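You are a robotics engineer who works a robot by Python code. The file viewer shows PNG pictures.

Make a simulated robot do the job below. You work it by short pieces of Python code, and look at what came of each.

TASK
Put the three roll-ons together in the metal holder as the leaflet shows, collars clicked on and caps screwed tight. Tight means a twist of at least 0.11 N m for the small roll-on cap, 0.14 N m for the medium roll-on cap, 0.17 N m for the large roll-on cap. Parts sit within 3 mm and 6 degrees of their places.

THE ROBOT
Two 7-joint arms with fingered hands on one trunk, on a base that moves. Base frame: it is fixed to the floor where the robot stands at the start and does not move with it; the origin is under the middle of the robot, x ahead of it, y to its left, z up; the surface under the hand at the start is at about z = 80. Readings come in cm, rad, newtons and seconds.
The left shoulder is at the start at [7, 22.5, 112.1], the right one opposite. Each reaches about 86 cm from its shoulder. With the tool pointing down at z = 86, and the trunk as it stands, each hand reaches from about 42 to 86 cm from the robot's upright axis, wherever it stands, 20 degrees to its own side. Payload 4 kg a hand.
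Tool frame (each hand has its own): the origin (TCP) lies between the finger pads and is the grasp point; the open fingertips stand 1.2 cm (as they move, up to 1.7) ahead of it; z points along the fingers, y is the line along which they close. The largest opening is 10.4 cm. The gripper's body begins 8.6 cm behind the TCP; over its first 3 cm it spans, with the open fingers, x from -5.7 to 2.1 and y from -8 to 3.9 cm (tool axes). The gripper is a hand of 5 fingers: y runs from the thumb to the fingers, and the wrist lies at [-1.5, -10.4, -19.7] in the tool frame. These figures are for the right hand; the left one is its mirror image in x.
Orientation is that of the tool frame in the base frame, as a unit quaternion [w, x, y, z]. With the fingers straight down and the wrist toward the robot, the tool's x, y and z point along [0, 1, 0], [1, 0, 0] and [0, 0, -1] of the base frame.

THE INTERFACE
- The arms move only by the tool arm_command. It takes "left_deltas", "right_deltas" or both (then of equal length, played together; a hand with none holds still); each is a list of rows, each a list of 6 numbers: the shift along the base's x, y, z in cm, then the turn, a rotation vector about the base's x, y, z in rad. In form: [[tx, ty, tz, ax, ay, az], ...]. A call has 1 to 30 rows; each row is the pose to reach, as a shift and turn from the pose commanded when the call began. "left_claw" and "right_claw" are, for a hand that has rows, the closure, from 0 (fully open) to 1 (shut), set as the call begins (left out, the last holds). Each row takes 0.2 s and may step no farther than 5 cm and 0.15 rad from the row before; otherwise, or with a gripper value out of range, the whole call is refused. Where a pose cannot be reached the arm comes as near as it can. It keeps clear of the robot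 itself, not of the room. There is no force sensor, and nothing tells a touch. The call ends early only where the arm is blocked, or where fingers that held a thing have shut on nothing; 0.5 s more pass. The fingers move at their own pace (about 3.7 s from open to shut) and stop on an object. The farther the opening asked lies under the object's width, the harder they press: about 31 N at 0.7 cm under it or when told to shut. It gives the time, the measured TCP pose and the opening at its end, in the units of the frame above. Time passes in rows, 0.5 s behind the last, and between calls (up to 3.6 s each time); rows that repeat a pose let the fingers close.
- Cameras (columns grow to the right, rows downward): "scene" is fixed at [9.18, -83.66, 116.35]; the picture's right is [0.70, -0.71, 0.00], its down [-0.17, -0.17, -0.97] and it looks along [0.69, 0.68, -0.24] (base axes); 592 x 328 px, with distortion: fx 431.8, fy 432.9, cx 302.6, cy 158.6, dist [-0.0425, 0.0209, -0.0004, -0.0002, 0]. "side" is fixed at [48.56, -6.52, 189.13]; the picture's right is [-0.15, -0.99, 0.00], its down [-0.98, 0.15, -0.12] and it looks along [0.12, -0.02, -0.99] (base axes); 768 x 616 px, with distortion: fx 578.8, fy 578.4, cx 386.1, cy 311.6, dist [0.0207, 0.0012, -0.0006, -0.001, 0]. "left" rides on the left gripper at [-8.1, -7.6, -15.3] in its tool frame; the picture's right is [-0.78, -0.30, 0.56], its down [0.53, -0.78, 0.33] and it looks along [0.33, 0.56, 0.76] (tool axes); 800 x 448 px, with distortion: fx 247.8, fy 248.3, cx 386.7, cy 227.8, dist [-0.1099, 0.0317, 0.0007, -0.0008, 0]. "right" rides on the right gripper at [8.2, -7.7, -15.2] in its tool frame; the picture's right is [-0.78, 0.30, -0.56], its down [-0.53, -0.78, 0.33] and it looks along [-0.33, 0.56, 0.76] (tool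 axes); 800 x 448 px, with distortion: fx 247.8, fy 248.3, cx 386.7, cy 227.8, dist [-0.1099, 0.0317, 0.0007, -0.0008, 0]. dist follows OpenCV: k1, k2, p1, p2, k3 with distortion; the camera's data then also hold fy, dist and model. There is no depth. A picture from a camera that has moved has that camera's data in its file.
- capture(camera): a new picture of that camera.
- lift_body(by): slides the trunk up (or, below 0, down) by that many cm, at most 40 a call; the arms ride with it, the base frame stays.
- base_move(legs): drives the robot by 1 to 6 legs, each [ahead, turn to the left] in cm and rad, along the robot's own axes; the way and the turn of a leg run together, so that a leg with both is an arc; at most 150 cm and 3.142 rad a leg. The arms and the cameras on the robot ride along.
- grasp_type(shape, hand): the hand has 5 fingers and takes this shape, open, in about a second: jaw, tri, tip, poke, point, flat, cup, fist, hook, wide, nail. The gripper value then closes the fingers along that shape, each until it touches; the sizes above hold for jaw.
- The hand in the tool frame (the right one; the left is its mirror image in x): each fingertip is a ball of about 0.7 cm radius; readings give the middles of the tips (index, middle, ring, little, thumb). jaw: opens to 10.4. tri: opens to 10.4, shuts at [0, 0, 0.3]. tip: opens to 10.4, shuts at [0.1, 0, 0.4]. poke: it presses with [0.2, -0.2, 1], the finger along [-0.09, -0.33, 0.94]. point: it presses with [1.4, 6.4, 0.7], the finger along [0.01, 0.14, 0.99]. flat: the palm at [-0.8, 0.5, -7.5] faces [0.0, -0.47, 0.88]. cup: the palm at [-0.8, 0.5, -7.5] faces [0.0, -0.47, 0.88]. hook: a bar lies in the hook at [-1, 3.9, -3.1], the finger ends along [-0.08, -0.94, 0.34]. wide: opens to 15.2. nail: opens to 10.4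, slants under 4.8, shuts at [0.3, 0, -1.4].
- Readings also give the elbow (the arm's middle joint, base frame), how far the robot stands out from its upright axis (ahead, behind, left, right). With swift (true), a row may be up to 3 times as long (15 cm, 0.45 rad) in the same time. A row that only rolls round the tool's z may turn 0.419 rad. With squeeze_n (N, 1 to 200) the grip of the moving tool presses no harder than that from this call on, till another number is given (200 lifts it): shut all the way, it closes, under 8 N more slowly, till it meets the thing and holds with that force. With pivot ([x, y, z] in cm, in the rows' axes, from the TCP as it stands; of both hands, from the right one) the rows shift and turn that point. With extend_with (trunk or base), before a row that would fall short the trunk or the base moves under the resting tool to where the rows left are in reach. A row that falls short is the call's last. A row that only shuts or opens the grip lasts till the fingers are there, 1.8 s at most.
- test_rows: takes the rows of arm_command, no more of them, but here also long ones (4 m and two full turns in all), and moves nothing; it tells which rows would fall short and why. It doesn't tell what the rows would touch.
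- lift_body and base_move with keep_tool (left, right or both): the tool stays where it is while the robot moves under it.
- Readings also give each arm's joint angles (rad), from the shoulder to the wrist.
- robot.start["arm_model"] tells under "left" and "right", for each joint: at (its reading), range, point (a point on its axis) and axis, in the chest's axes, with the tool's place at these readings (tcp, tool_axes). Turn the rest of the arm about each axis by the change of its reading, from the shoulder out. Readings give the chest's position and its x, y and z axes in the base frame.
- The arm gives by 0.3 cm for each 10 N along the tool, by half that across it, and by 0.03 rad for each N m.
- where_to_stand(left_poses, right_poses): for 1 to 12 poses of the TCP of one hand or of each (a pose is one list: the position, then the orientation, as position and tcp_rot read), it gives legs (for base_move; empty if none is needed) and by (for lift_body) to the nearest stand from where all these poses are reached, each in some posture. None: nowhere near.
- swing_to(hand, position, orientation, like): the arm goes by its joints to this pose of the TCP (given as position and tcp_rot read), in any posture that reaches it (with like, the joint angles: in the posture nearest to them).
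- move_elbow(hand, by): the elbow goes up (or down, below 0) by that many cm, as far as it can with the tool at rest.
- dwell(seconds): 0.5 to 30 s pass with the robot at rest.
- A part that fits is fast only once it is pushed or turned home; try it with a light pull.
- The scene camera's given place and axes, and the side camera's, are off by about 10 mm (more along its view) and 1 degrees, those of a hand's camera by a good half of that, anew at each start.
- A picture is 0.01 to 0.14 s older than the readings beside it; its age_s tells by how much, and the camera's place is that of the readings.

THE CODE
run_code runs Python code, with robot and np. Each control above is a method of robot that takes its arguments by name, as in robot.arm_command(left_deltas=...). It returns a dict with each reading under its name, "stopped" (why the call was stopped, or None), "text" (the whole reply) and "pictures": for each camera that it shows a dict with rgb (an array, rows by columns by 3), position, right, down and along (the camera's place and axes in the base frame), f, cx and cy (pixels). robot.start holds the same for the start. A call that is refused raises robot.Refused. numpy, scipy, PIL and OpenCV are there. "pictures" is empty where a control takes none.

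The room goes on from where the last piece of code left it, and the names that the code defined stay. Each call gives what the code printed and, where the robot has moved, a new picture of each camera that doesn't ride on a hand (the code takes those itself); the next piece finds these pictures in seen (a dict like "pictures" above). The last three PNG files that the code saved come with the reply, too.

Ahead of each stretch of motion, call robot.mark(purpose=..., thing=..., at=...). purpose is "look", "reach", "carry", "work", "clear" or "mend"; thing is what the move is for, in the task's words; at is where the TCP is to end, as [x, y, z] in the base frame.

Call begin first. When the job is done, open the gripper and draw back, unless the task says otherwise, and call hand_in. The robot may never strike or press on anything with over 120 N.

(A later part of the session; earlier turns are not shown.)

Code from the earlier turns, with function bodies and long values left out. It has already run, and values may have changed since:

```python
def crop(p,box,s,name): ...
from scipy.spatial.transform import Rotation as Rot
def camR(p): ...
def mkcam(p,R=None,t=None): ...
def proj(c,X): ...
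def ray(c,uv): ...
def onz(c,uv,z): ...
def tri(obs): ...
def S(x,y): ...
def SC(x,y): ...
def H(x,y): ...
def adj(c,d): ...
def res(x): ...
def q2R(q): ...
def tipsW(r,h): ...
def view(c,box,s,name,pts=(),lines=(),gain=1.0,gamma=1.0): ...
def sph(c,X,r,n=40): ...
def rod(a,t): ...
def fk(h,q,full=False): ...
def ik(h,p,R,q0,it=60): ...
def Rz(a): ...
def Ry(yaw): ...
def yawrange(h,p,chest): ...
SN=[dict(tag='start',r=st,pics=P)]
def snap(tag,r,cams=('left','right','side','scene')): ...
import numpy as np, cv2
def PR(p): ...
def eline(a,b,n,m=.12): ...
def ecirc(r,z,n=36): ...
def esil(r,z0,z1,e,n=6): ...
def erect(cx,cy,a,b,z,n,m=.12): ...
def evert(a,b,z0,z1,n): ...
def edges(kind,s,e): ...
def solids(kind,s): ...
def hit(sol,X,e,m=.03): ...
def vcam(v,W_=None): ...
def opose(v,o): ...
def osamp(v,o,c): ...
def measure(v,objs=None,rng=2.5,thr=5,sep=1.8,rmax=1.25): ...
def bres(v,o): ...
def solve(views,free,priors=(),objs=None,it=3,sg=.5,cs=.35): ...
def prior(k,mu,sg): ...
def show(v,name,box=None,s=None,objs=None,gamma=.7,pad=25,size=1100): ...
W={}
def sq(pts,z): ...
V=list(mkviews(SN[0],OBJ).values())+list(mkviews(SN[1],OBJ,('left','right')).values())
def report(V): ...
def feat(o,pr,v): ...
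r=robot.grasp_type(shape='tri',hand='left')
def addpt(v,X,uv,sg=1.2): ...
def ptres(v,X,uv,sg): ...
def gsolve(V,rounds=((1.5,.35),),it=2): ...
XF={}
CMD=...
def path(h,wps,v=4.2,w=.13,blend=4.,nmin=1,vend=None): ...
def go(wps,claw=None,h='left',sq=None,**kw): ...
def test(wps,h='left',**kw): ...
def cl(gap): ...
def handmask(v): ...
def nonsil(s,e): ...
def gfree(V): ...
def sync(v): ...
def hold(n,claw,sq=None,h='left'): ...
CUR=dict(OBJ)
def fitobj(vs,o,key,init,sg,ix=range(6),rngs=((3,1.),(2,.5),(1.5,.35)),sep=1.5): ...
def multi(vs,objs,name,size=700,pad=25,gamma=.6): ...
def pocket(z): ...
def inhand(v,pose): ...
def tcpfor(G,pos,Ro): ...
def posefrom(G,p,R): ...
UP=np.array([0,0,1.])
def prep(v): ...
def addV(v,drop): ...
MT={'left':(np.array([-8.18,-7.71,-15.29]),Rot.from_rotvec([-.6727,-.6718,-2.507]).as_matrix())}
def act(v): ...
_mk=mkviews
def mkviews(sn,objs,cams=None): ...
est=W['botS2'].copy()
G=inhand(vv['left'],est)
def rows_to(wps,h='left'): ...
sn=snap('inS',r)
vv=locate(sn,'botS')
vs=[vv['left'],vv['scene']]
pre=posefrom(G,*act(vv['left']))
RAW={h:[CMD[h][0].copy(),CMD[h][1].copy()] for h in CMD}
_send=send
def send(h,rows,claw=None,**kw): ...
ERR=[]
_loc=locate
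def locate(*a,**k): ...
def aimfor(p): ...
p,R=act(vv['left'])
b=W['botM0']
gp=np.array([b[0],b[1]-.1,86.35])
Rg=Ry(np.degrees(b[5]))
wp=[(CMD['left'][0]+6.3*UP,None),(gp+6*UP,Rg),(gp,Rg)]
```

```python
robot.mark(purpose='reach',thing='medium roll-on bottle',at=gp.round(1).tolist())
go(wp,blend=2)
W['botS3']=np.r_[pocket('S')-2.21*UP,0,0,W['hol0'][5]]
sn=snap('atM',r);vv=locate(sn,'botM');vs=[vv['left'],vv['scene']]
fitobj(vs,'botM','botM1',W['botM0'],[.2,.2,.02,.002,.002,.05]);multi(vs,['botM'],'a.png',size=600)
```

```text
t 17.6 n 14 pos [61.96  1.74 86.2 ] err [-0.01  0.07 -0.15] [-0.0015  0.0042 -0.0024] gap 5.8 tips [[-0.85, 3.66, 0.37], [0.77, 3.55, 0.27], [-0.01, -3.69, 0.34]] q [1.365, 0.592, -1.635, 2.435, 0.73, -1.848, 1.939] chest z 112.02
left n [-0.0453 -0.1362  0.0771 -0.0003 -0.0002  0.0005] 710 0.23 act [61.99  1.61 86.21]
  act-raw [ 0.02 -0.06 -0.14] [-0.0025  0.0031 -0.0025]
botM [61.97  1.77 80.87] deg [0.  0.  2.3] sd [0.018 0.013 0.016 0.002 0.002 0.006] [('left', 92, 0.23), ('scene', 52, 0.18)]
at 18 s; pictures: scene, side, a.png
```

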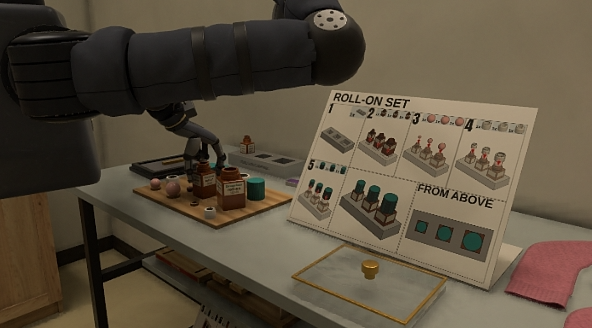

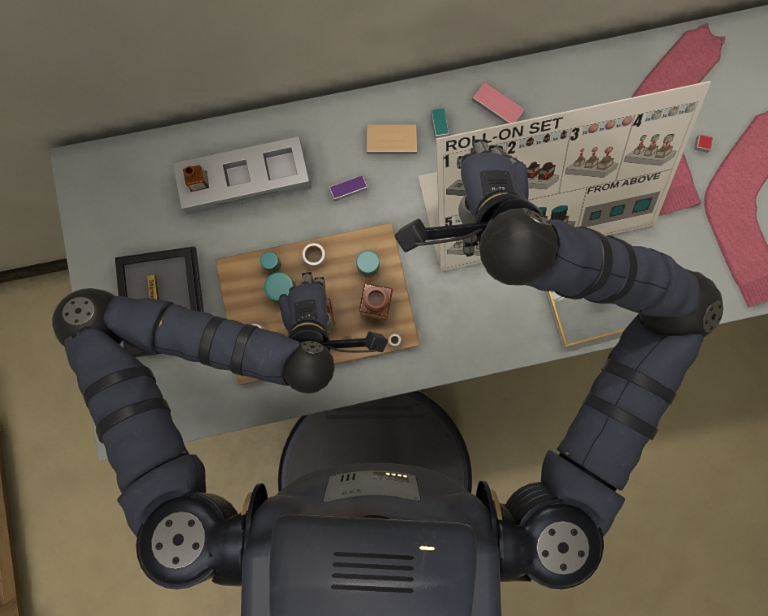

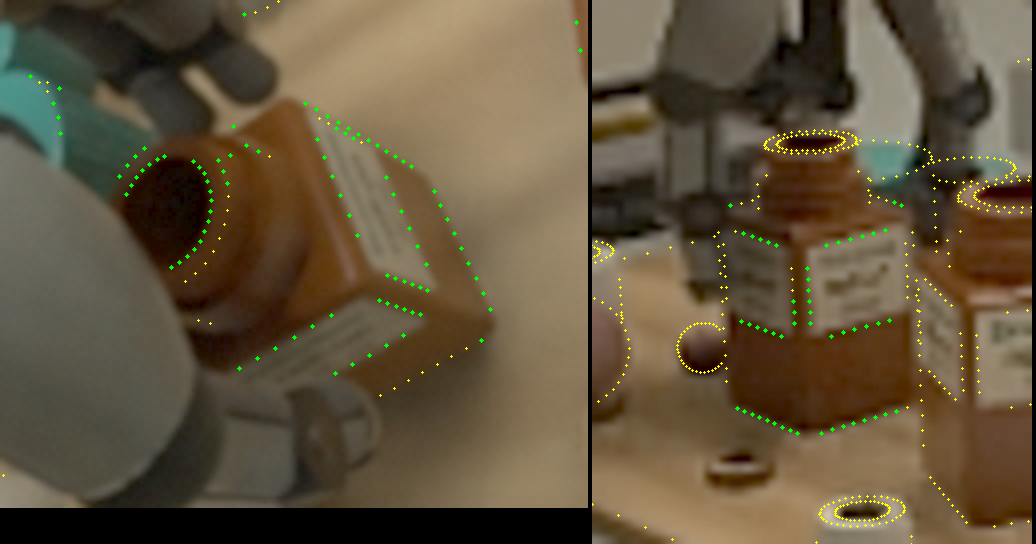

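```python
addV(vv['left'],['botS']);V[-1]['objs']=dict(V[-1]['objs'],botM='botM0')
def carry_bottle(z,lift):
    global G,vv,pre
    o='bot'+z
    sn=snap('grip'+z,r);vv=locate(sn,o);vs=[vv['left'],vv['scene']]
    fitobj(vs,o,o+'1',W[o+'0'],[.2,.2,.05,.03,.03,.05]);multi(vs,[o],'a.png',size=500)
    assert abs(r['left_finger_gap']-(2*W['sh_'+o][0]-.42))<.3
    G=inhand(vv['left'],W[o+'1']);p,R=tcpfor(G,pocket(z)+.7*UP,Rz(W['hol0'][5]))
    robot.mark(purpose='carry',thing={'M':'medium','L':'large'}[z]+' roll-on bottle',at=(p-2.9*UP).round(1).tolist())
    aimfor(p)
    go([(CMD['left'][0]+lift*UP,None),(p+(lift-3.8)*UP,R),(p,R)],blend=2.5,v=3.8)
    sn=snap('ov'+z,r);W[o+'2']=posefrom(G,*CMD['left']);CUR[o]=o+'2'
    vv=locate(sn,o,ex=('botS','botM'));vs=[vv['left'],vv['scene']]
    pre=posefrom(G,*act(vv['left']));print('pred',pre[:3].round(2),np.degrees(pre[3:]).round(1),'pocket',pocket(z))
    fitobj(vs,o,o+'2',pre,[.2,.2,.1,.05,.05,.05]);multi(vs,[o],'b.png',size=700)
send('left',[[0,.15,0,0,0,0]]*4,1,squeeze_n=12)
carry_bottle('M',7.5)
```

```text
t 18.8 n 4 pos [62.03  1.96 86.24] err [ 0.06  0.14 -0.11] [-0.0015  0.0042 -0.0024] gap 3.89 tips [[-0.87, 2.56, 0.36], [0.88, 2.38, 0.46], [0.01, -3.15, 0.28]] q [1.365, 0.599, -1.634, 2.438, 0.73, -1.847, 1.936] chest z 112.02
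left n [-0.0459 -0.1945 -0.0052 -0.001  -0.0004  0.0001] 714 0.22 act [62.02  1.75 86.22]
  act-raw [ 0.05 -0.07 -0.13] [-0.0029  0.0035 -0.0027]
botM [61.87  1.76 80.9 ] deg [0.1 0.3 2.6] sd [0.036 0.018 0.026 0.004 0.006 0.006] [('left', 73, 0.2), ('scene', 48, 0.14)]
t 21.9 n 14 pos [90.72 13.97 89.46] err [ 0.11  0.28 -0.04] [-0.0066  0.004  -0.0071] gap 3.33 tips [[-0.95, 2.18, 0.47], [0.78, 2.34, 0.36], [0.01, -2.88, 0.26]] q [1.559, 0.813, -1.635, 1.578, 1.0, -1.155, 1.114] chest z 111.73
left n [-0.0941 -0.1087  0.0305 -0.0006 -0.0002  0.0002] 124 0.2 act [90.66 13.85 89.41]
  act-raw [ 0.07  0.06 -0.02] [-0.0033  0.0035 -0.0075]
pred [90.51 13.81 84.09] [-0.4  0.2  3.8] pocket [90.48121112 13.68868592 83.4836491 ]
botM [90.45 13.87 84.14] deg [0.5 0.8 2.6] sd [0.019 0.02  0.039 0.004 0.003 0.006] [('left', 71, 0.2), ('scene', 42, 0.16)]
at 22 s; pictures: scene, side, a.png, b.png
```

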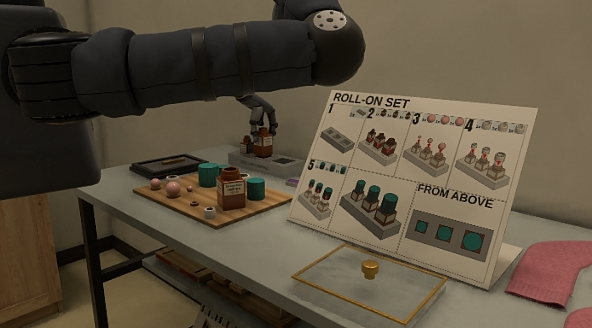

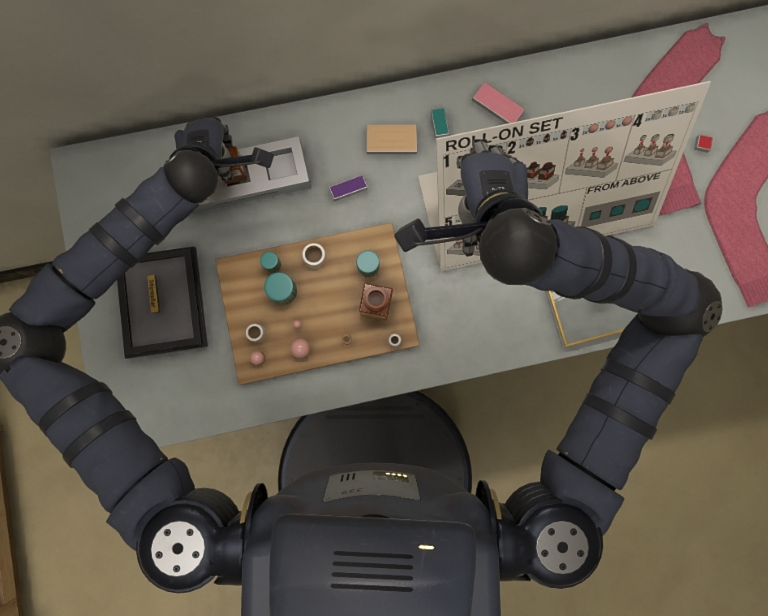

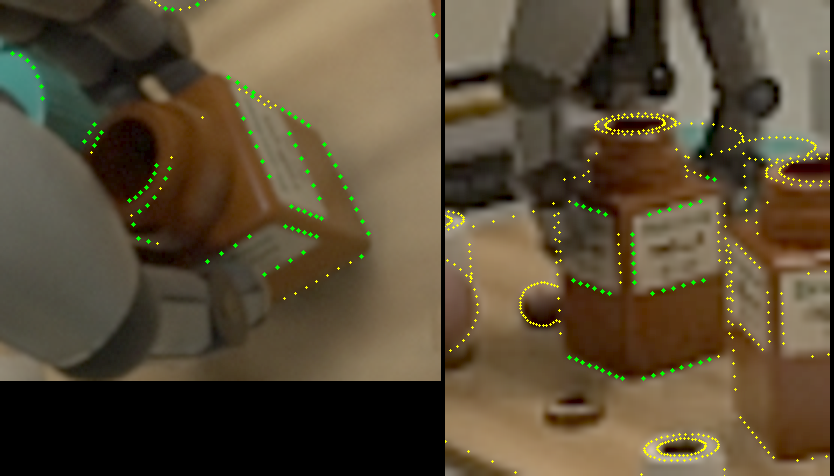

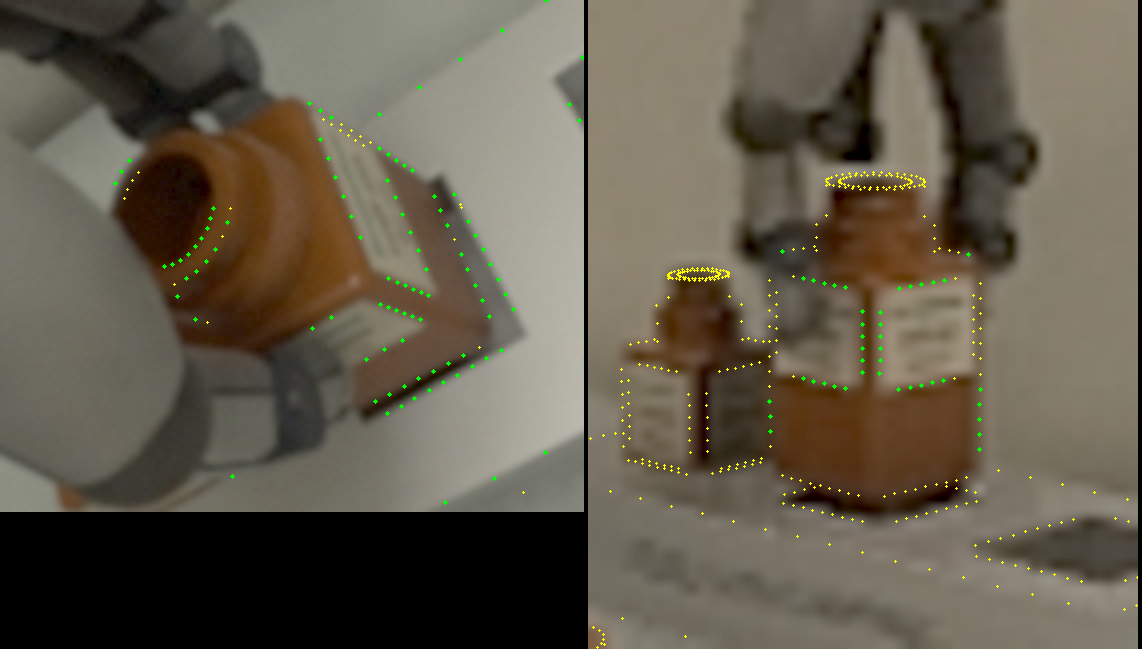

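```python
def insert_bottle(z):
    global G,vv,pre
    o='bot'+z;sync(vv['left']);est=W[o+'2'].copy();est[3:]=.7*est[3:]+.3*pre[3:]
    G=inhand(vv['left'],est);p,R=tcpfor(G,pocket(z),Rz(W['hol0'][5]))
    send('left',rows_to([(p+dz*UP,R) for dz in(.5,.25,-.1,-.8,-1.6,-2.1,-2.27)]))
    sn=snap('in'+z,r);W[o+'3']=posefrom(G,*CMD['left']);CUR[o]=o+'3'
    vv=locate(sn,o,ex=('botS','botM'));vs=[vv['left'],vv['scene']]
    pre=posefrom(G,*act(vv['left']));print('pred',pre[:3].round(2),np.degrees(pre[3:]).round(1),'pocket',pocket(z))
    fitobj(vs,o,o+'3',pre,[.1,.1,.2,.02,.02,.05]);multi(vs,[o],'a.png',size=600)
addV(vv['left'],['botS','botM'])
insert_bottle('M')
b=W['botL0'];print(b)
gp=np.array([b[0],b[1]+.1,86.75]);Rg=Ry(np.degrees(b[5]))
wp=[(CMD['left'][0]+6.3*UP,None),(gp+6.3*UP,Rg),(gp,Rg)]
test(wp,blend=2)
```

```text
t 23.6 n 7 pos [90.44 13.65 86.66] err [-0.19 -0.04  0.17] [ 0.0038 -0.0029  0.0021] gap 3.51 tips [[-0.73, 2.3, 0.4], [0.88, 2.24, 0.35], [0.01, -2.88, 0.26]] q [1.504, 0.803, -1.644, 1.58, 0.923, -1.133, 1.187] chest z 111.73
left n [ 0.0225 -0.0647 -0.0034 -0.0008 -0.0005  0.0008] 117 0.25 act [90.54 13.62 86.58]
  act-raw [-0.01 -0.01  0.08] [-0.      0.001  -0.0034]
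pred [90.41 13.63 81.31] [ 0.2 -0.1  4.4] pocket [90.48121112 13.68868592 83.4836491 ]
botM [90.47 13.61 81.35] deg [-0.1 -0.3  4.8] sd [0.039 0.033 0.05  0.007 0.006 0.007] [('left', 53, 0.22), ('scene', 32, 0.23)]
[62.42739266 -8.21189852 80.85512622  0.          0.         -0.34237686]
every row is in reach
left fingertips at the last pose, as now bent (base frame): [[64.3, -9.6, 86.3], [64.9, -8.0, 86.3], [62.7, -5.6, 93.3], [63.0, -4.4, 93.7], [59.6, -7.2, 86.3]]
at 24 s; pictures: scene, side, a.png
```

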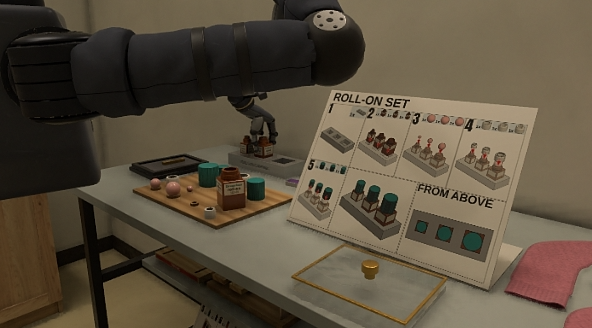

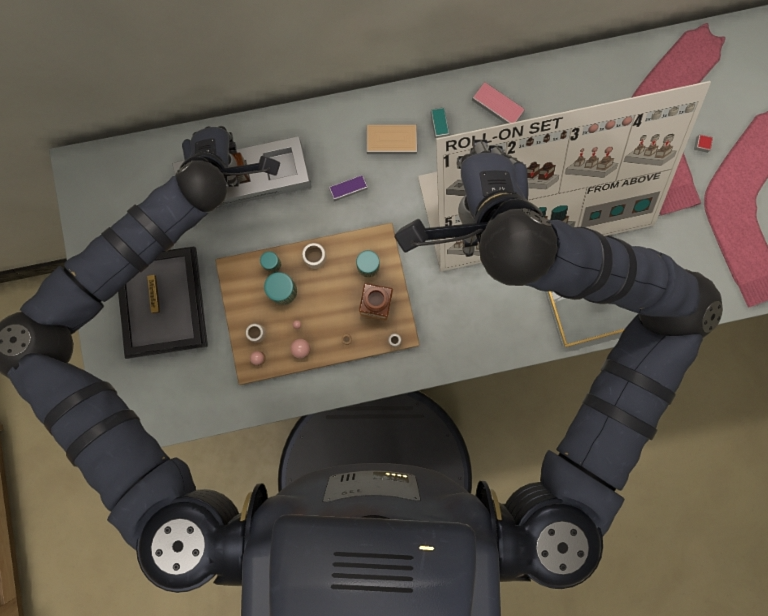

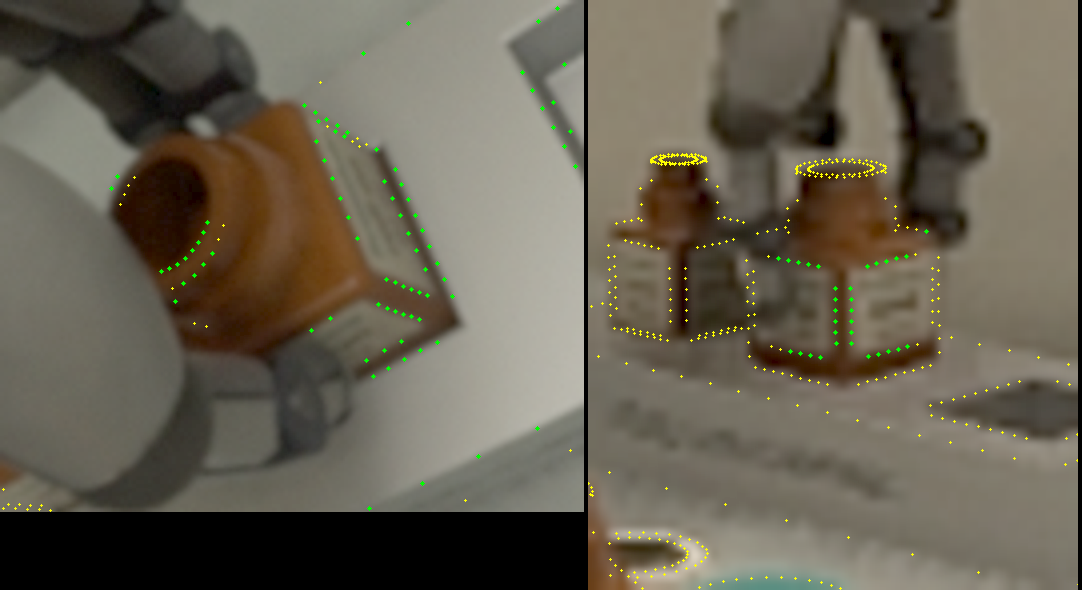

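```python
robot.mark(purpose='clear',thing='medium roll-on bottle',at=[90.5,13.6,92.8])
hold(1,cl(5.6))
robot.mark(purpose='reach',thing='large roll-on bottle',at=gp.round(1).tolist())
aimfor(gp);wp[0]=(CMD['left'][0]+6.3*UP,None)
go(wp,blend=2,claw=cl(6.6))
W['botM3']=np.r_[pocket('M')-2.21*UP,0,0,W['hol0'][5]]
sn=snap('atL',r);vv=locate(sn,'botL',ex=('botS','botM'));vs=[vv['left'],vv['scene']]
addV(vv['left'],['botS','botM']);V[-1]['objs']=dict(V[-1]['objs'])
fitobj(vs,'botL','botL1',W['botL0'],[.2,.2,.02,.002,.002,.05]);multi(vs,['botL'],'a.png',size=600)
```

```text
t 25.1 n 1 pos [90.54 13.67 86.44] err [-0.09 -0.02 -0.05] [ 0.0038 -0.0029  0.0021] gap 5.61 tips [[-0.92, 3.47, 0.42], [0.89, 3.51, 0.43], [0.0, -3.71, 0.3]] q [1.501, 0.803, -1.646, 1.58, 0.92, -1.129, 1.19] chest z 111.73
t 28.3 n 14 pos [62.32 -7.88 86.81] err [-0.11  0.23  0.06] [ 0.0007 -0.0044  0.0014] gap 6.7 tips [[-0.88, 3.98, 0.39], [0.86, 4.01, 0.38], [-0.04, -4.08, 0.36]] q [1.518, 0.38, -1.731, 2.26, 0.775, -1.566, 1.738] chest z 112.17
left n [ 0.0678 -0.0411  0.0114 -0.0007 -0.0002  0.0009] 300 0.21 act [62.4  -7.98 86.8 ]
  act-raw [-0.    0.07 -0.08] [-0.0008 -0.0003  0.    ]
botL [62.4  -8.22 80.87] deg [ -0.    0.1 -19.5] sd [0.019 0.013 0.016 0.002 0.002 0.005] [('left', 84, 0.32), ('scene', 52, 0.16)]
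at 28 s; pictures: scene, side, a.png
```

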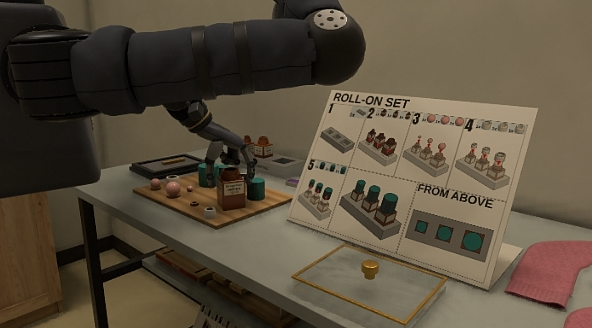

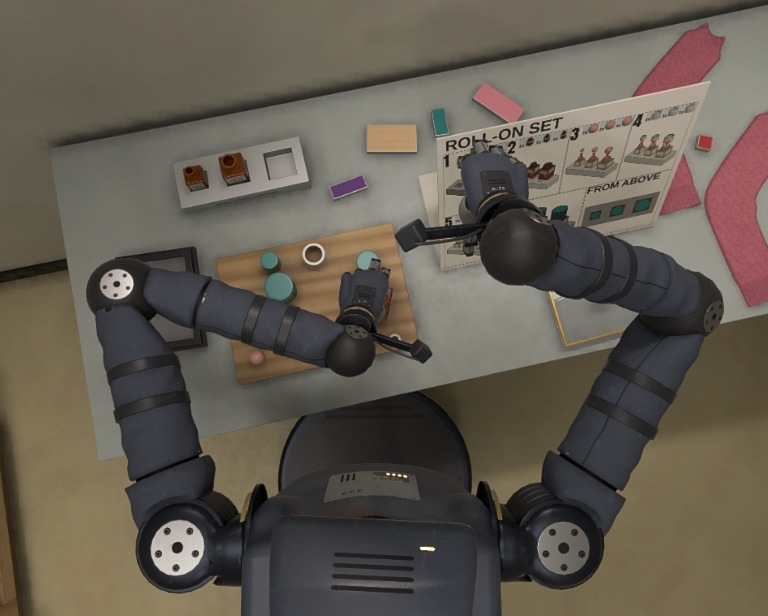

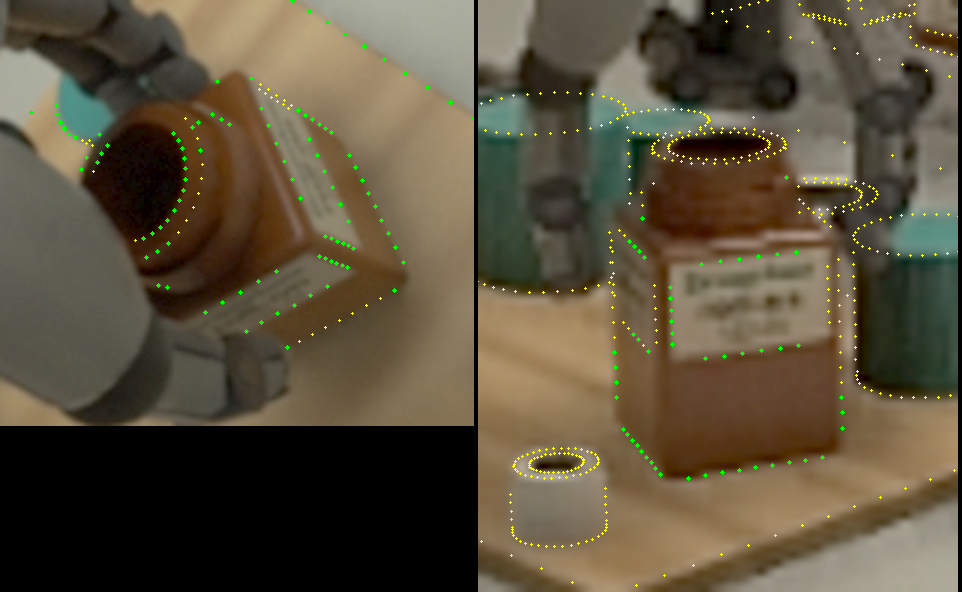

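```python
hold(1,1,sq=14)
carry_bottle('L',7.5)
```

```text
t 30.0 n 1 pos [62.32 -7.84 86.81] err [-0.11  0.27  0.06] [ 0.0007 -0.0044  0.0014] gap 4.59 tips [[-0.85, 3.02, 0.41], [0.94, 2.91, 0.42], [-0.03, -3.19, 0.26]] q [1.518, 0.38, -1.731, 2.26, 0.775, -1.566, 1.738] chest z 112.16
left n [ 0.0673 -0.0433  0.0059 -0.0004 -0.0002  0.0008] 304 0.21 act [62.39 -7.94 86.8 ]
  act-raw [-0.01  0.11 -0.08] [-0.0006 -0.0002 -0.0001]
botL [62.27 -8.21 80.89] deg [ -0.2   0.3 -18.8] sd [0.031 0.019 0.025 0.003 0.005 0.005] [('left', 75, 0.27), ('scene', 53, 0.14)]
t 33.3 n 14 pos [91.04  5.89 90.03] err [-0.02  0.12 -0.06] [-0.0008  0.0013  0.0058] gap 4.58 tips [[-0.95, 2.85, 0.4], [0.94, 2.91, 0.42], [0.1, -3.2, 0.29]] q [1.564, 0.602, -1.632, 1.496, 0.956, -1.25, 1.229] chest z 112.16
left n [-0.0437 -0.1238 -0.0819 -0.0004  0.     -0.0005] 73 0.11 act [91.05  5.78 89.96]
  act-raw [ 0.02  0.03 -0.11] [-0.0008  0.0029  0.0006]
pred [91.05  5.52 84.05] [0.1 0.1 4.5] pocket [91.07532817  5.5030957  83.4836491 ]
botL [91.1   5.79 84.15] deg [ 0.8 -0.   3.4] sd [0.022 0.021 0.036 0.004 0.004 0.005] [('left', 74, 0.23), ('scene', 46, 0.15)]
at 33 s; pictures: scene, side, a.png, b.png
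```

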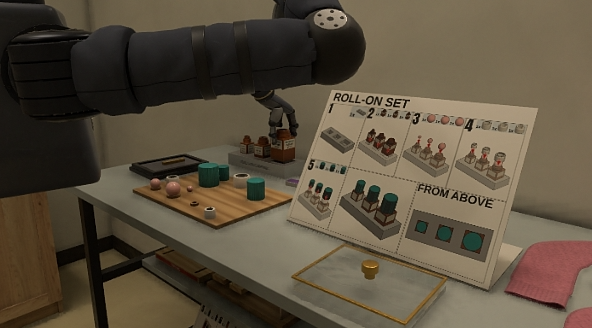

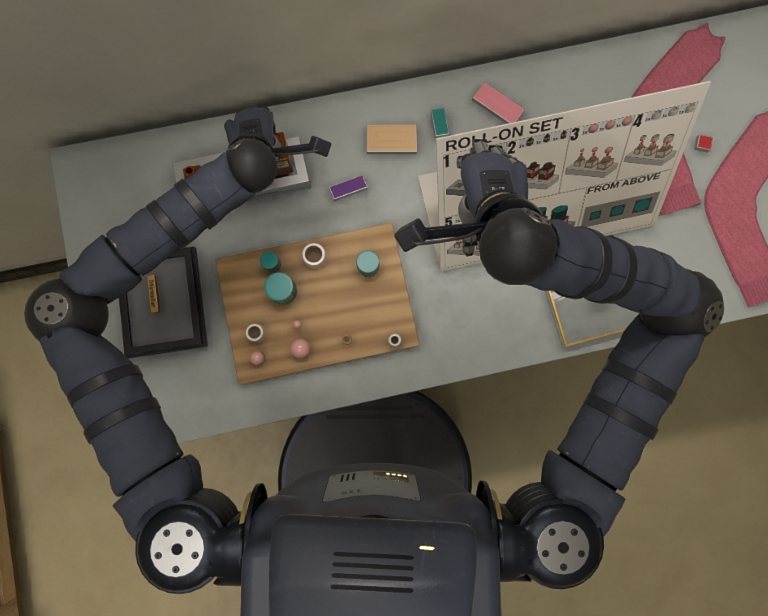

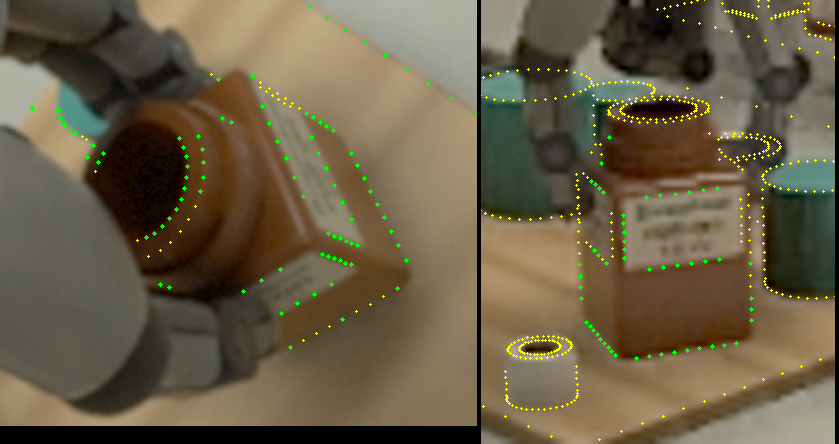

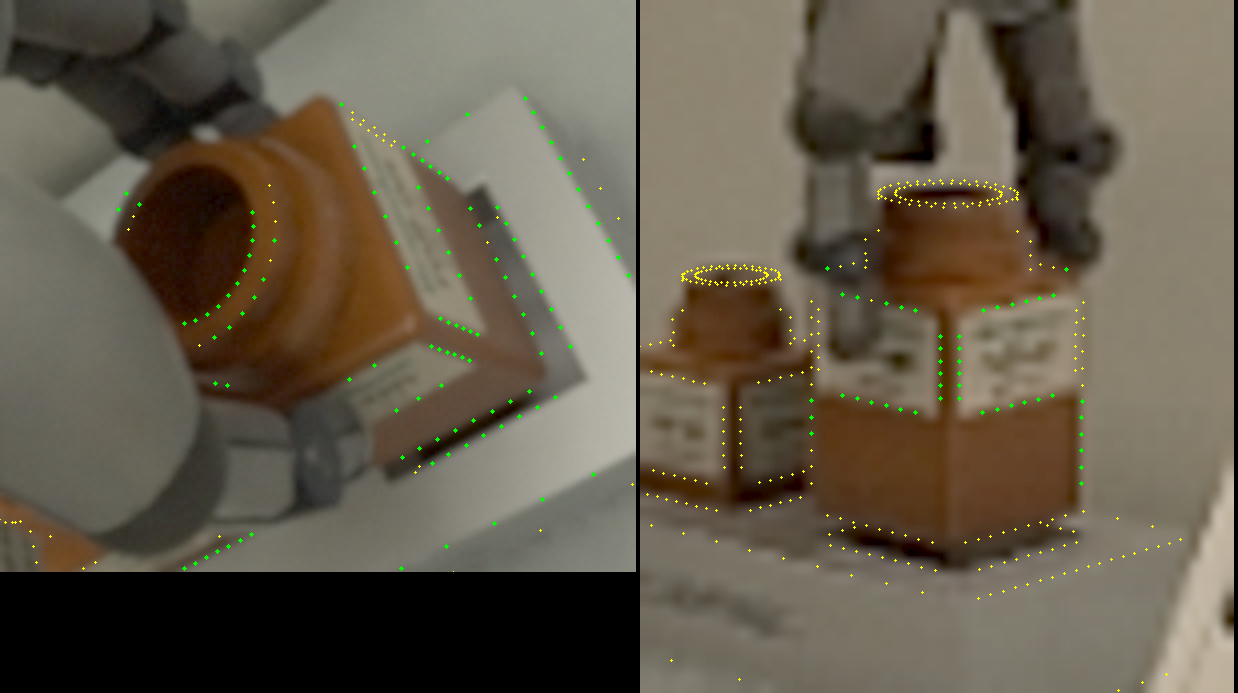

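```python
addV(vv['left'],['botS','botM','botL'])
insert_bottle('L')
for z in 'SML': print(z,W['bal'+z+'0'].round(2),W['col'+z+'0'].round(2),W['cap'+z+'0'].round(2))
for z,yaw in(('L',0),('L',-30),('L',-50),('M',-30),('M',-50),('S',0)):
    b=W['bal'+z+'0'][:3];print(z,yaw);test([(CMD['left'][0]+6.3*UP,None),(b+7*UP,Ry(yaw)),(b+.3*UP,None)])
b=W['colS0'][:3];test([(CMD['left'][0]+6.3*UP,None),(b+7*UP,Ry(-30)),(b+1.5*UP,None)])
```

```text
t 35.0 n 7 pos [90.92  5.58 87.05] err [-0.1   0.03  0.03] [-0.0002 -0.0002 -0.0054] gap 4.59 tips [[-0.8, 2.91, 0.45], [0.94, 2.96, 0.36], [0.1, -3.2, 0.29]] q [1.508, 0.595, -1.637, 1.484, 0.911, -1.206, 1.258] chest z 112.16
left n [-0.026  -0.0646 -0.1022 -0.0005 -0.     -0.0002] 60 0.09 act [91.    5.48 87.02]
  act-raw [ 0.   -0.05 -0.11] [-0.0012  0.0028 -0.0055]
pred [91.06  5.43 81.22] [-0.  -0.   3.8] pocket [91.07532817  5.5030957  83.4836491 ]
botL [91.01  5.37 81.33] deg [-0.2  0.   3.5] sd [0.039 0.029 0.04  0.005 0.006 0.006] [('left', 55, 0.23), ('scene', 33, 0.08)]
S [60.9   6.76 81.71  0.    0.    0.  ] [ 55.25 -10.55  80.85   0.     0.     0.  ] [72.98  9.82 80.85  0.    0.    0.  ]
M [55.88 14.64 82.34  0.    0.    0.  ] [60.5  14.37 80.85  0.    0.    0.  ] [69.86 -7.84 80.85  0.    0.    0.  ]
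L [56.37  6.64 82.67  0.    0.    0.  ] [73.09  1.74 80.85  0.    0.    0.  ] [67.63  8.5  80.85  0.    0.    0.  ]
L 0
left hand would fall short: row 10, 11, 12, 13, 14 (row 10: joint 4 at its end (1 is at the shoulder); short by 3.0 cm and 0.0 rad; the last pose is in reach with the trunk moved by 10.0 cm; with extend_with the robot looks for a place from which the rows are in reach)
left fingertips at the last pose, as now bent (base frame): [[59.3, 5.9, 82.6], [59.3, 7.6, 82.6], [56.0, 9.2, 89.6], [55.8, 10.4, 90.0], [53.2, 6.8, 82.7]]
L -30
left hand would fall short: row 10, 11, 12, 13, 14 (row 10: joint 4 at its end (1 is at the shoulder); short by 3.4 cm and 0.052 rad; the last pose is in reach with the trunk moved by 10.0 cm; with extend_with the robot looks for a place from which the rows are in reach)
left fingertips at the last pose, as now bent (base frame): [[58.5, 4.5, 82.6], [59.3, 6.0, 82.6], [57.3, 9.0, 89.6], [57.7, 10.2, 90.0], [53.7, 8.4, 82.7]]
L -50
left hand would fall short: row 10, 11, 12, 13, 14 (row 10: joint 4 at its end (1 is at the shoulder); short by 2.0 cm and 0.052 rad; the last pose is in reach with the trunk moved by 10.0 cm; with extend_with the robot looks for a place from which the rows are in reach)
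left fingertips at the last pose, as now bent (base frame): [[57.6, 3.9, 82.6], [58.9, 5.0, 82.6], [58.0, 8.6, 89.6], [58.8, 9.5, 90.0], [54.4, 9.2, 82.7]]
M -30
left hand would fall short: row 9, 10, 11, 12, 13, 14 (row 9: joint 4 at its end (1 is at the shoulder); short by 1.1 cm and 0.017 rad; the last pose is in reach with the trunk moved by 10.0 cm; with extend_with the robot looks for a place from which the rows are in reach)
left fingertips at the last pose, as now bent (base frame): [[58.0, 12.5, 82.2], [58.9, 14.0, 82.2], [56.8, 17.0, 89.2], [57.2, 18.2, 89.6], [53.2, 16.4, 82.3]]
M -50
left hand would fall short: row 10, 11, 12, 13, 14 (row 10: joint 4 at its end (1 is at the shoulder); short by 3.2 cm and 0.087 rad; the last pose is in reach with the trunk moved by 10.0 cm; with extend_with the robot looks for a place from which the rows are in reach)
left fingertips at the last pose, as now bent (base frame): [[57.1, 11.9, 82.2], [58.4, 13.0, 82.2], [57.5, 16.6, 89.2], [58.3, 17.5, 89.6], [53.9, 17.2, 82.3]]
S 0
left hand would fall short: row 10, 11, 12 (row 10: joint 4 at its end (1 is at the shoulder); short by 2.0 cm and 0.0 rad; the last pose is in reach with the trunk moved by 5.0 cm; with extend_with the robot looks for a place from which the rows are in reach)
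left fingertips at the last pose, as now bent (base frame): [[63.8, 6.0, 81.6], [63.8, 7.7, 81.6], [60.5, 9.3, 88.6], [60.3, 10.5, 89.0], [57.7, 6.9, 81.7]]
every row is in reach
left fingertips at the last pose, as now bent (base frame): [[57.4, -12.7, 81.9], [58.2, -11.2, 81.9], [56.2, -8.2, 88.9], [56.6, -7.0, 89.3], [52.5, -8.8, 82.0]]
at 35 s; pictures: scene, side, a.png
```

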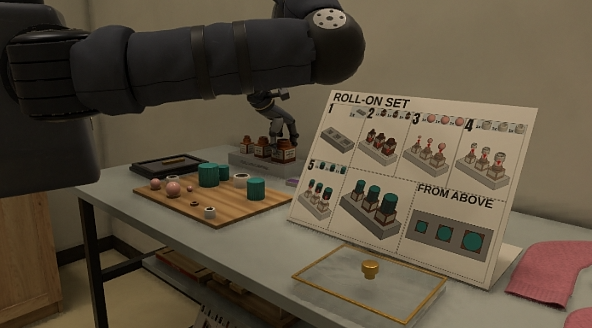

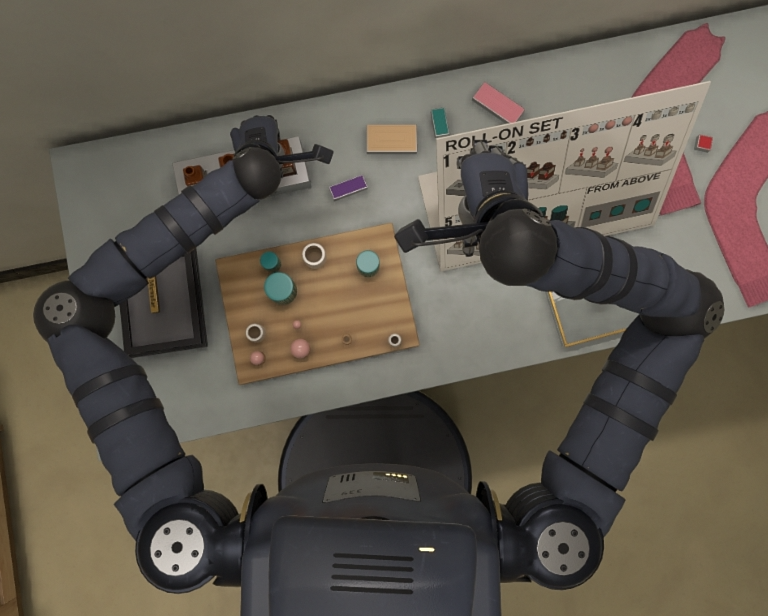

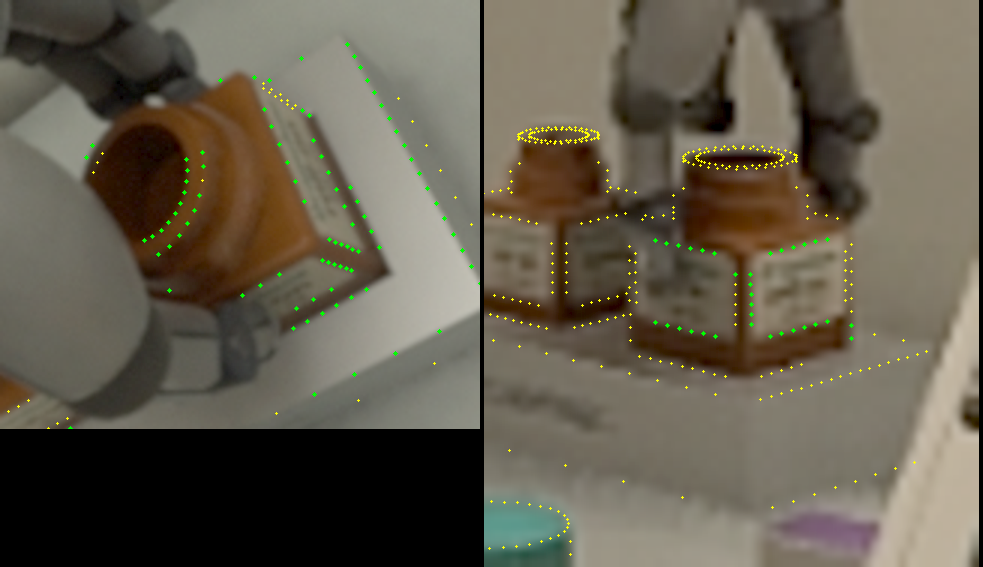

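```python
CH=np.array(r['chest position']);CA=np.array(r['chest axes']).T
def ikw(p,R,dz=0,q0=None,h='left'): return ik(h,CA.T@(np.array(p)-CH-dz*UP),CA.T@R,r[h+'_joint angles'] if q0 is None else q0,150)
for dz in(8,12,15,18):
    print(dz)
    for z in 'SML':
        for up in(0.3,4):
            print('  ',z,up,[(yaw,round(float(q[3]),2),round(float(e),3)) for yaw in(-30,-10,10,30,50) for q,e in[ikw(W['bal'+z+'0'][:3]+up*UP,Ry(yaw),dz)]])
    print('   capL',[(yaw,round(float(q[3]),2),round(float(e),3)) for yaw in(-110,-90,-70,50,70) for q,e in[ikw([91,5.5,92],Ry(yaw),dz)]])
```

```text
8
   S 0.3 [(-30, 2.36, 0.0), (-10, 2.37, 0.0), (10, 2.33, 0.0), (30, 2.25, 0.0), (50, 2.15, 0.0)]
   S 4 [(-30, 2.44, 0.0), (-10, 2.45, 0.0), (10, 2.41, 0.0), (30, 2.33, 0.0), (50, 2.21, 0.0)]
   M 0.3 [(-30, 2.51, 0.008), (-10, 2.51, 0.044), (10, 2.51, 0.034), (30, 2.5, 0.0), (50, 2.41, 0.0)]
   M 4 [(-30, 2.51, 0.091), (-10, 2.51, 0.134), (10, 2.51, 0.122), (30, 2.51, 0.063), (50, 2.49, 0.0)]
   L 0.3 [(-30, 2.49, 0.0), (-10, 2.49, 0.0), (10, 2.44, 0.0), (30, 2.36, 0.0), (50, 2.26, 0.001)]
   L 4 [(-30, 2.51, 0.059), (-10, 2.51, 0.057), (10, 2.51, 0.008), (30, 2.43, 0.0), (50, 2.32, 0.022)]
   capL [(-110, 0.12, 0.003), (-90, 0.78, 0.0), (-70, 1.07, 0.0), (50, 1.17, 0.0), (70, 0.92, 0.0)]
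12
   S 0.3 [(-30, 2.27, 0.0), (-10, 2.27, 0.0), (10, 2.24, 0.0), (30, 2.16, 0.0), (50, 2.06, 0.0)]
   S 4 [(-30, 2.36, 0.0), (-10, 2.37, 0.0), (10, 2.33, 0.0), (30, 2.25, 0.0), (50, 2.14, 0.0)]
   M 0.3 [(-30, 2.41, 0.0), (-10, 2.45, 0.0), (10, 2.44, 0.0), (30, 2.39, 0.0), (50, 2.32, 0.0)]
   M 4 [(-30, 2.51, 0.001), (-10, 2.51, 0.036), (10, 2.51, 0.026), (30, 2.49, 0.0), (50, 2.41, 0.0)]
   L 0.3 [(-30, 2.39, 0.0), (-10, 2.39, 0.0), (10, 2.34, 0.0), (30, 2.27, 0.0), (50, 2.17, 0.0)]
   L 4 [(-30, 2.48, 0.0), (-10, 2.48, 0.0), (10, 2.44, 0.0), (30, 2.35, 0.0), (50, 2.25, 0.0)]
   capL [(-110, 0.32, 0.026), (-90, 0.71, 0.0), (-70, 1.02, 0.0), (50, 1.12, 0.0), (70, 0.87, 0.0)]
15
   S 0.3 [(-30, 2.18, 0.0), (-10, 2.19, 0.0), (10, 2.16, 0.0), (30, 2.08, 0.0), (50, 1.99, 0.0)]
   S 4 [(-30, 2.28, 0.0), (-10, 2.29, 0.0), (10, 2.25, 0.0), (30, 2.18, 0.0), (50, 2.08, 0.0)]
   M 0.3 [(-30, 2.33, 0.0), (-10, 2.36, 0.0), (10, 2.35, 0.0), (30, 2.31, 0.0), (50, 2.23, 0.0)]
   M 4 [(-30, 2.43, 0.0), (-10, 2.47, 0.0), (10, 2.46, 0.0), (30, 2.41, 0.0), (50, 2.33, 0.0)]
   L 0.3 [(-30, 2.3, 0.0), (-10, 2.3, 0.0), (10, 2.26, 0.0), (30, 2.19, 0.0), (50, 2.09, 0.0)]
   L 4 [(-30, 2.41, 0.0), (-10, 2.41, 0.0), (10, 2.36, 0.0), (30, 2.28, 0.0), (50, 2.18, 0.0)]
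   capL [(-110, 0.33, 0.047), (-90, 0.63, 0.0), (-70, 0.96, 0.0), (50, 1.07, 0.0), (70, 0.8, 0.0)]
18
   S 0.3 [(-30, 2.1, 0.0), (-10, 2.11, 0.0), (10, 2.07, 0.0), (30, 2.0, 0.0), (50, 1.91, 0.0)]
   S 4 [(-30, 2.2, 0.0), (-10, 2.21, 0.0), (10, 2.18, 0.0), (30, 2.1, 0.0), (50, 2.0, 0.0)]
   M 0.3 [(-30, 2.24, 0.0), (-10, 2.26, 0.0), (10, 2.26, 0.0), (30, 2.21, 0.0), (50, 2.15, 0.0)]
   M 4 [(-30, 2.35, 0.0), (-10, 2.38, 0.0), (10, 2.37, 0.0), (30, 2.33, 0.0), (50, 2.25, 0.0)]
   L 0.3 [(-30, 2.21, 0.0), (-10, 2.21, 0.0), (10, 2.17, 0.0), (30, 2.1, 0.0), (50, 2.01, 0.0)]
   L 4 [(-30, 2.32, 0.0), (-10, 2.32, 0.0), (10, 2.28, 0.0), (30, 2.21, 0.0), (50, 2.11, 0.0)]
   capL [(-110, 0.4, 0.066), (-90, 0.52, 0.0), (-70, 0.9, 0.0), (50, 1.01, 0.0), (70, 0.72, 0.0)]
at 35 s; pictures: none, as the robot has not moved
```

```python
robot.mark(purpose='clear',thing='large roll-on bottle',at=[91,5.5,102])
hold(1,cl(6.2))
z0=r['chest position'][2]
r=robot.lift_body(by=15);print(r['text'])
dz=r['chest position'][2]-z0
for h in RAW: RAW[h][0]=RAW[h][0]+dz*UP;CMD[h][0]=CMD[h][0]+dz*UP
W['botL3']=np.r_[pocket('L')-2.21*UP,0,0,W['hol0'][5]]
sn=snap('up',r);vv=locate(sn,None,ex=('botS','botM','botL'))
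for z in 'SML':
    o='bot'+z;fitobj([vv['left'],vv['scene']],o,o+'3',W[o+'3'],[.1,.1,.05,.002,.002,.05]);XF[o+'3']=[0,1,2,5]
addV(vv['left'],[]);addV(vv['scene'],['boa']);addV(vv['right'],['hol','botS','botM','botL'])
sd=gsolve(V,((1.5,.35),(1.5,.35)));report(V)
show(vv['left'],'a.png',box=(250,100,800,448),s=3);show(vv['scene'],'b.png',size=1600);
```

```text
t 36.5 n 1 pos [90.93  5.51 86.93] err [-0.09 -0.04 -0.09] [-0.0002 -0.0002 -0.0054] gap 6.19 tips [[-0.87, 3.76, 0.38], [0.98, 3.78, 0.37], [-0.02, -3.89, 0.29]] q [1.504, 0.595, -1.639, 1.484, 0.908, -1.204, 1.26] chest z 112.16
time: 38.9
left_position: [90.95, 5.61, 101.88]
left_tcp_rot: [0.003, 0.683, 0.731, 0.001]
left_finger_gap: 6.19
left_shape: tri
left_fingertips: [[-0.87, 3.76, 0.38], [0.98, 3.78, 0.37], [2.51, -0.68, -5.48], [3.71, -0.75, -6.19], [-0.02, -3.89, 0.29]]
left_joint angles: [1.513, 0.595, -1.651, 1.485, 0.913, -1.199, 1.267]
left_elbow: [63.26, 32.04, 125.22]
right_position: [69.18, -21.65, 129.12]
right_tcp_rot: [0.0, 0.758, 0.652, -0.001]
right_finger_gap: 10.38
right_shape: jaw
right_fingertips: [[0.57, 5.79, 0.25], [-1.15, 5.95, 0.34], [-2.8, 5.91, 0.02], [-4.3, 5.64, -1.8], [0.07, -5.9, 0.2]]
right_joint angles: [1.646, 0.578, -0.916, 1.946, 1.213, -2.011, 1.131]
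right_elbow: [51.38, -45.58, 130.44]
trunk travel left (down, up): [-76.6, 17.4]
robot x, y, heading: [22.37, -1.92, -0.151]
stands out: [73.6, 27.0, 46.4, 46.9]
chest position: [22.41, -1.55, 127.09]
chest axes: [[0.9889, -0.1483, -0.0005], [0.1483, 0.9889, 0.0], [0.0005, -0.0001, 1.0]]
left n [ 0.0009 -0.0499 -0.1333 -0.0004 -0.0003 -0.0001] 122 0.14 act [ 91.03   5.49 101.77]
  act-raw [ 0.03 -0.03 -0.29] [-0.0018  0.0029 -0.0057]
botS [90.01 20.78 81.25] deg [0.  0.  3.7] sd [0.027 0.05  0.038 0.002 0.002 0.017] [('left', 29, 0.14), ('scene', 18, 0.14)]
botM [90.5  13.61 81.28] deg [0.  0.  4.7] sd [0.033 0.05  0.034 0.002 0.002 0.014] [('left', 37, 0.28), ('scene', 26, 0.36)]
botL [91.07  5.46 81.3 ] deg [-0.   0.   3.6] sd [0.019 0.02  0.028 0.002 0.002 0.006] [('left', 96, 0.17), ('scene', 38, 0.08)]
cam_side [-0.654 -0.004 -1.157  0.003  0.013  0.001]
cam_scene [-0.508  0.161 -1.005 -0.011  0.005 -0.006]
cam_left [-0.397  0.359 -0.179 -0.003 -0.013  0.013]
cam_right [ 0.808 -0.94  -0.294 -0.006  0.003  0.003]
botS0 [71.341 15.819 80.865  0.     0.    -0.331]
sh_botS [1.58  5.417 1.184 6.75  0.845 7.459 0.58  1.262 2.278 5.051]
botM0 [61.983  1.792 80.872  0.     0.     0.037]
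sh_botM [2.026 6.081 1.585 7.05  1.323 8.123 0.978 1.725 2.877 5.629]
botL0 [62.435 -8.188 80.873  0.     0.    -0.342]
sh_botL [2.515 6.434 2.144 7.4   1.807 8.528 1.374 2.202 3.334 6.033]
balS0 [60.914  6.774 81.703  0.     0.     0.   ]
sh_balS [0.751]
colS0 [ 55.267 -10.517  80.862   0.      0.      0.   ]
sh_colS [1.221 1.847 1.088 0.703]
capS0 [72.985  9.837 80.869  0.     0.     0.   ]
sh_capS [1.614 3.649]
balM0 [55.894 14.646 82.381  0.     0.     0.   ]
sh_balM [1.218]
colM0 [60.508 14.382 80.864  0.     0.     0.   ]
sh_colM [1.674 2.289 1.547 1.109]
capM0 [69.869 -7.82  80.859  0.     0.     0.   ]
sh_capM [2.067 4.346]
balL0 [56.382  6.659 82.704  0.     0.     0.   ]
sh_balL [1.719]
colL0 [73.1    1.764 80.863  0.     0.     0.   ]
sh_colL [2.177 2.753 2.046 1.56 ]
capL0 [67.645  8.521 80.866  0.     0.     0.   ]
sh_capL [2.574 5.183]
boa0 [64.669  2.696 80.746  0.     0.     0.055]
sh_boa [11.943 16.945]
hol0 [90.543 12.932 83.502  0.     0.     0.073]
sh_hol [ 4.468 11.969  3.589  2.222  7.964  0.787 -7.425  1.733  2.18   2.684]
botS1 [71.423 15.799 80.825  0.015  0.005 -0.355]
botS2 [90.021 20.826 84.323  0.015 -0.012  0.086]
botS3 [90.03  20.788 81.248  0.     0.     0.055]
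botM1 [61.867  1.761 80.904  0.002  0.005  0.045]
botM2 [90.455 13.869 84.136  0.008  0.014  0.045]
botM3 [90.511 13.672 81.293  0.     0.     0.086]
botL1 [62.269 -8.206 80.889 -0.003  0.005 -0.328]
botL2 [91.103  5.788 84.153  0.014 -0.     0.06 ]
botL3 [91.089  5.495 81.318 -0.     0.     0.063]
start scene 419 0.18 
start side 899 0.16 
start left 904 0.23 [-0.1141 -0.022   0.1707 -0.0006 -0.0001  0.0008]
start right 1001 0.13 [ 0.164   0.1507  0.0407  0.0011 -0.0007  0.0004]
base left 709 0.17 [ 0.0648 -0.042   0.0268  0.0001 -0.0011 -0.0006]
base right 699 0.13 [ 0.025  -0.0625 -0.0557 -0.0008 -0.0003 -0.0005]
tri left 732 0.16 [-0.0104  0.0211  0.0467 -0.0003  0.0006 -0.0007]
tri right 719 0.12 [ 0.0405  0.0619 -0.0546  0.0001  0.0005 -0.0002]
hovS left 879 0.18 [ 0.06    0.1501 -0.0494  0.0011 -0.0002 -0.0008]
gripS left 651 0.2 [ 0.0016  0.1382 -0.0984  0.0013  0.0005  0.0001]
ovS left 168 0.26 [-0.0878 -0.1528 -0.0239 -0.0002 -0.0005  0.0006]
atM left 788 0.2 [-0.0216 -0.1044  0.0868  0.0004  0.0002 -0.    ]
ovM left 125 0.17 [-0.0811 -0.0681  0.0286 -0.0005 -0.0002  0.0003]
atL left 383 0.18 [ 0.0968  0.0029  0.0133 -0.0005 -0.0002  0.0006]
ovL left 81 0.08 [-0.0242 -0.0791 -0.0718 -0.0003 -0.     -0.0007]
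up left 281 0.14 [ 0.0021 -0.0092 -0.0785 -0.0002 -0.0005  0.0001]
up scene 424 0.15 
up right 394 0.12 [-0.0231 -0.0127  0.0364 -0.0002  0.0006  0.0001]
at 39 s; pictures: scene, side, a.png, b.png
```

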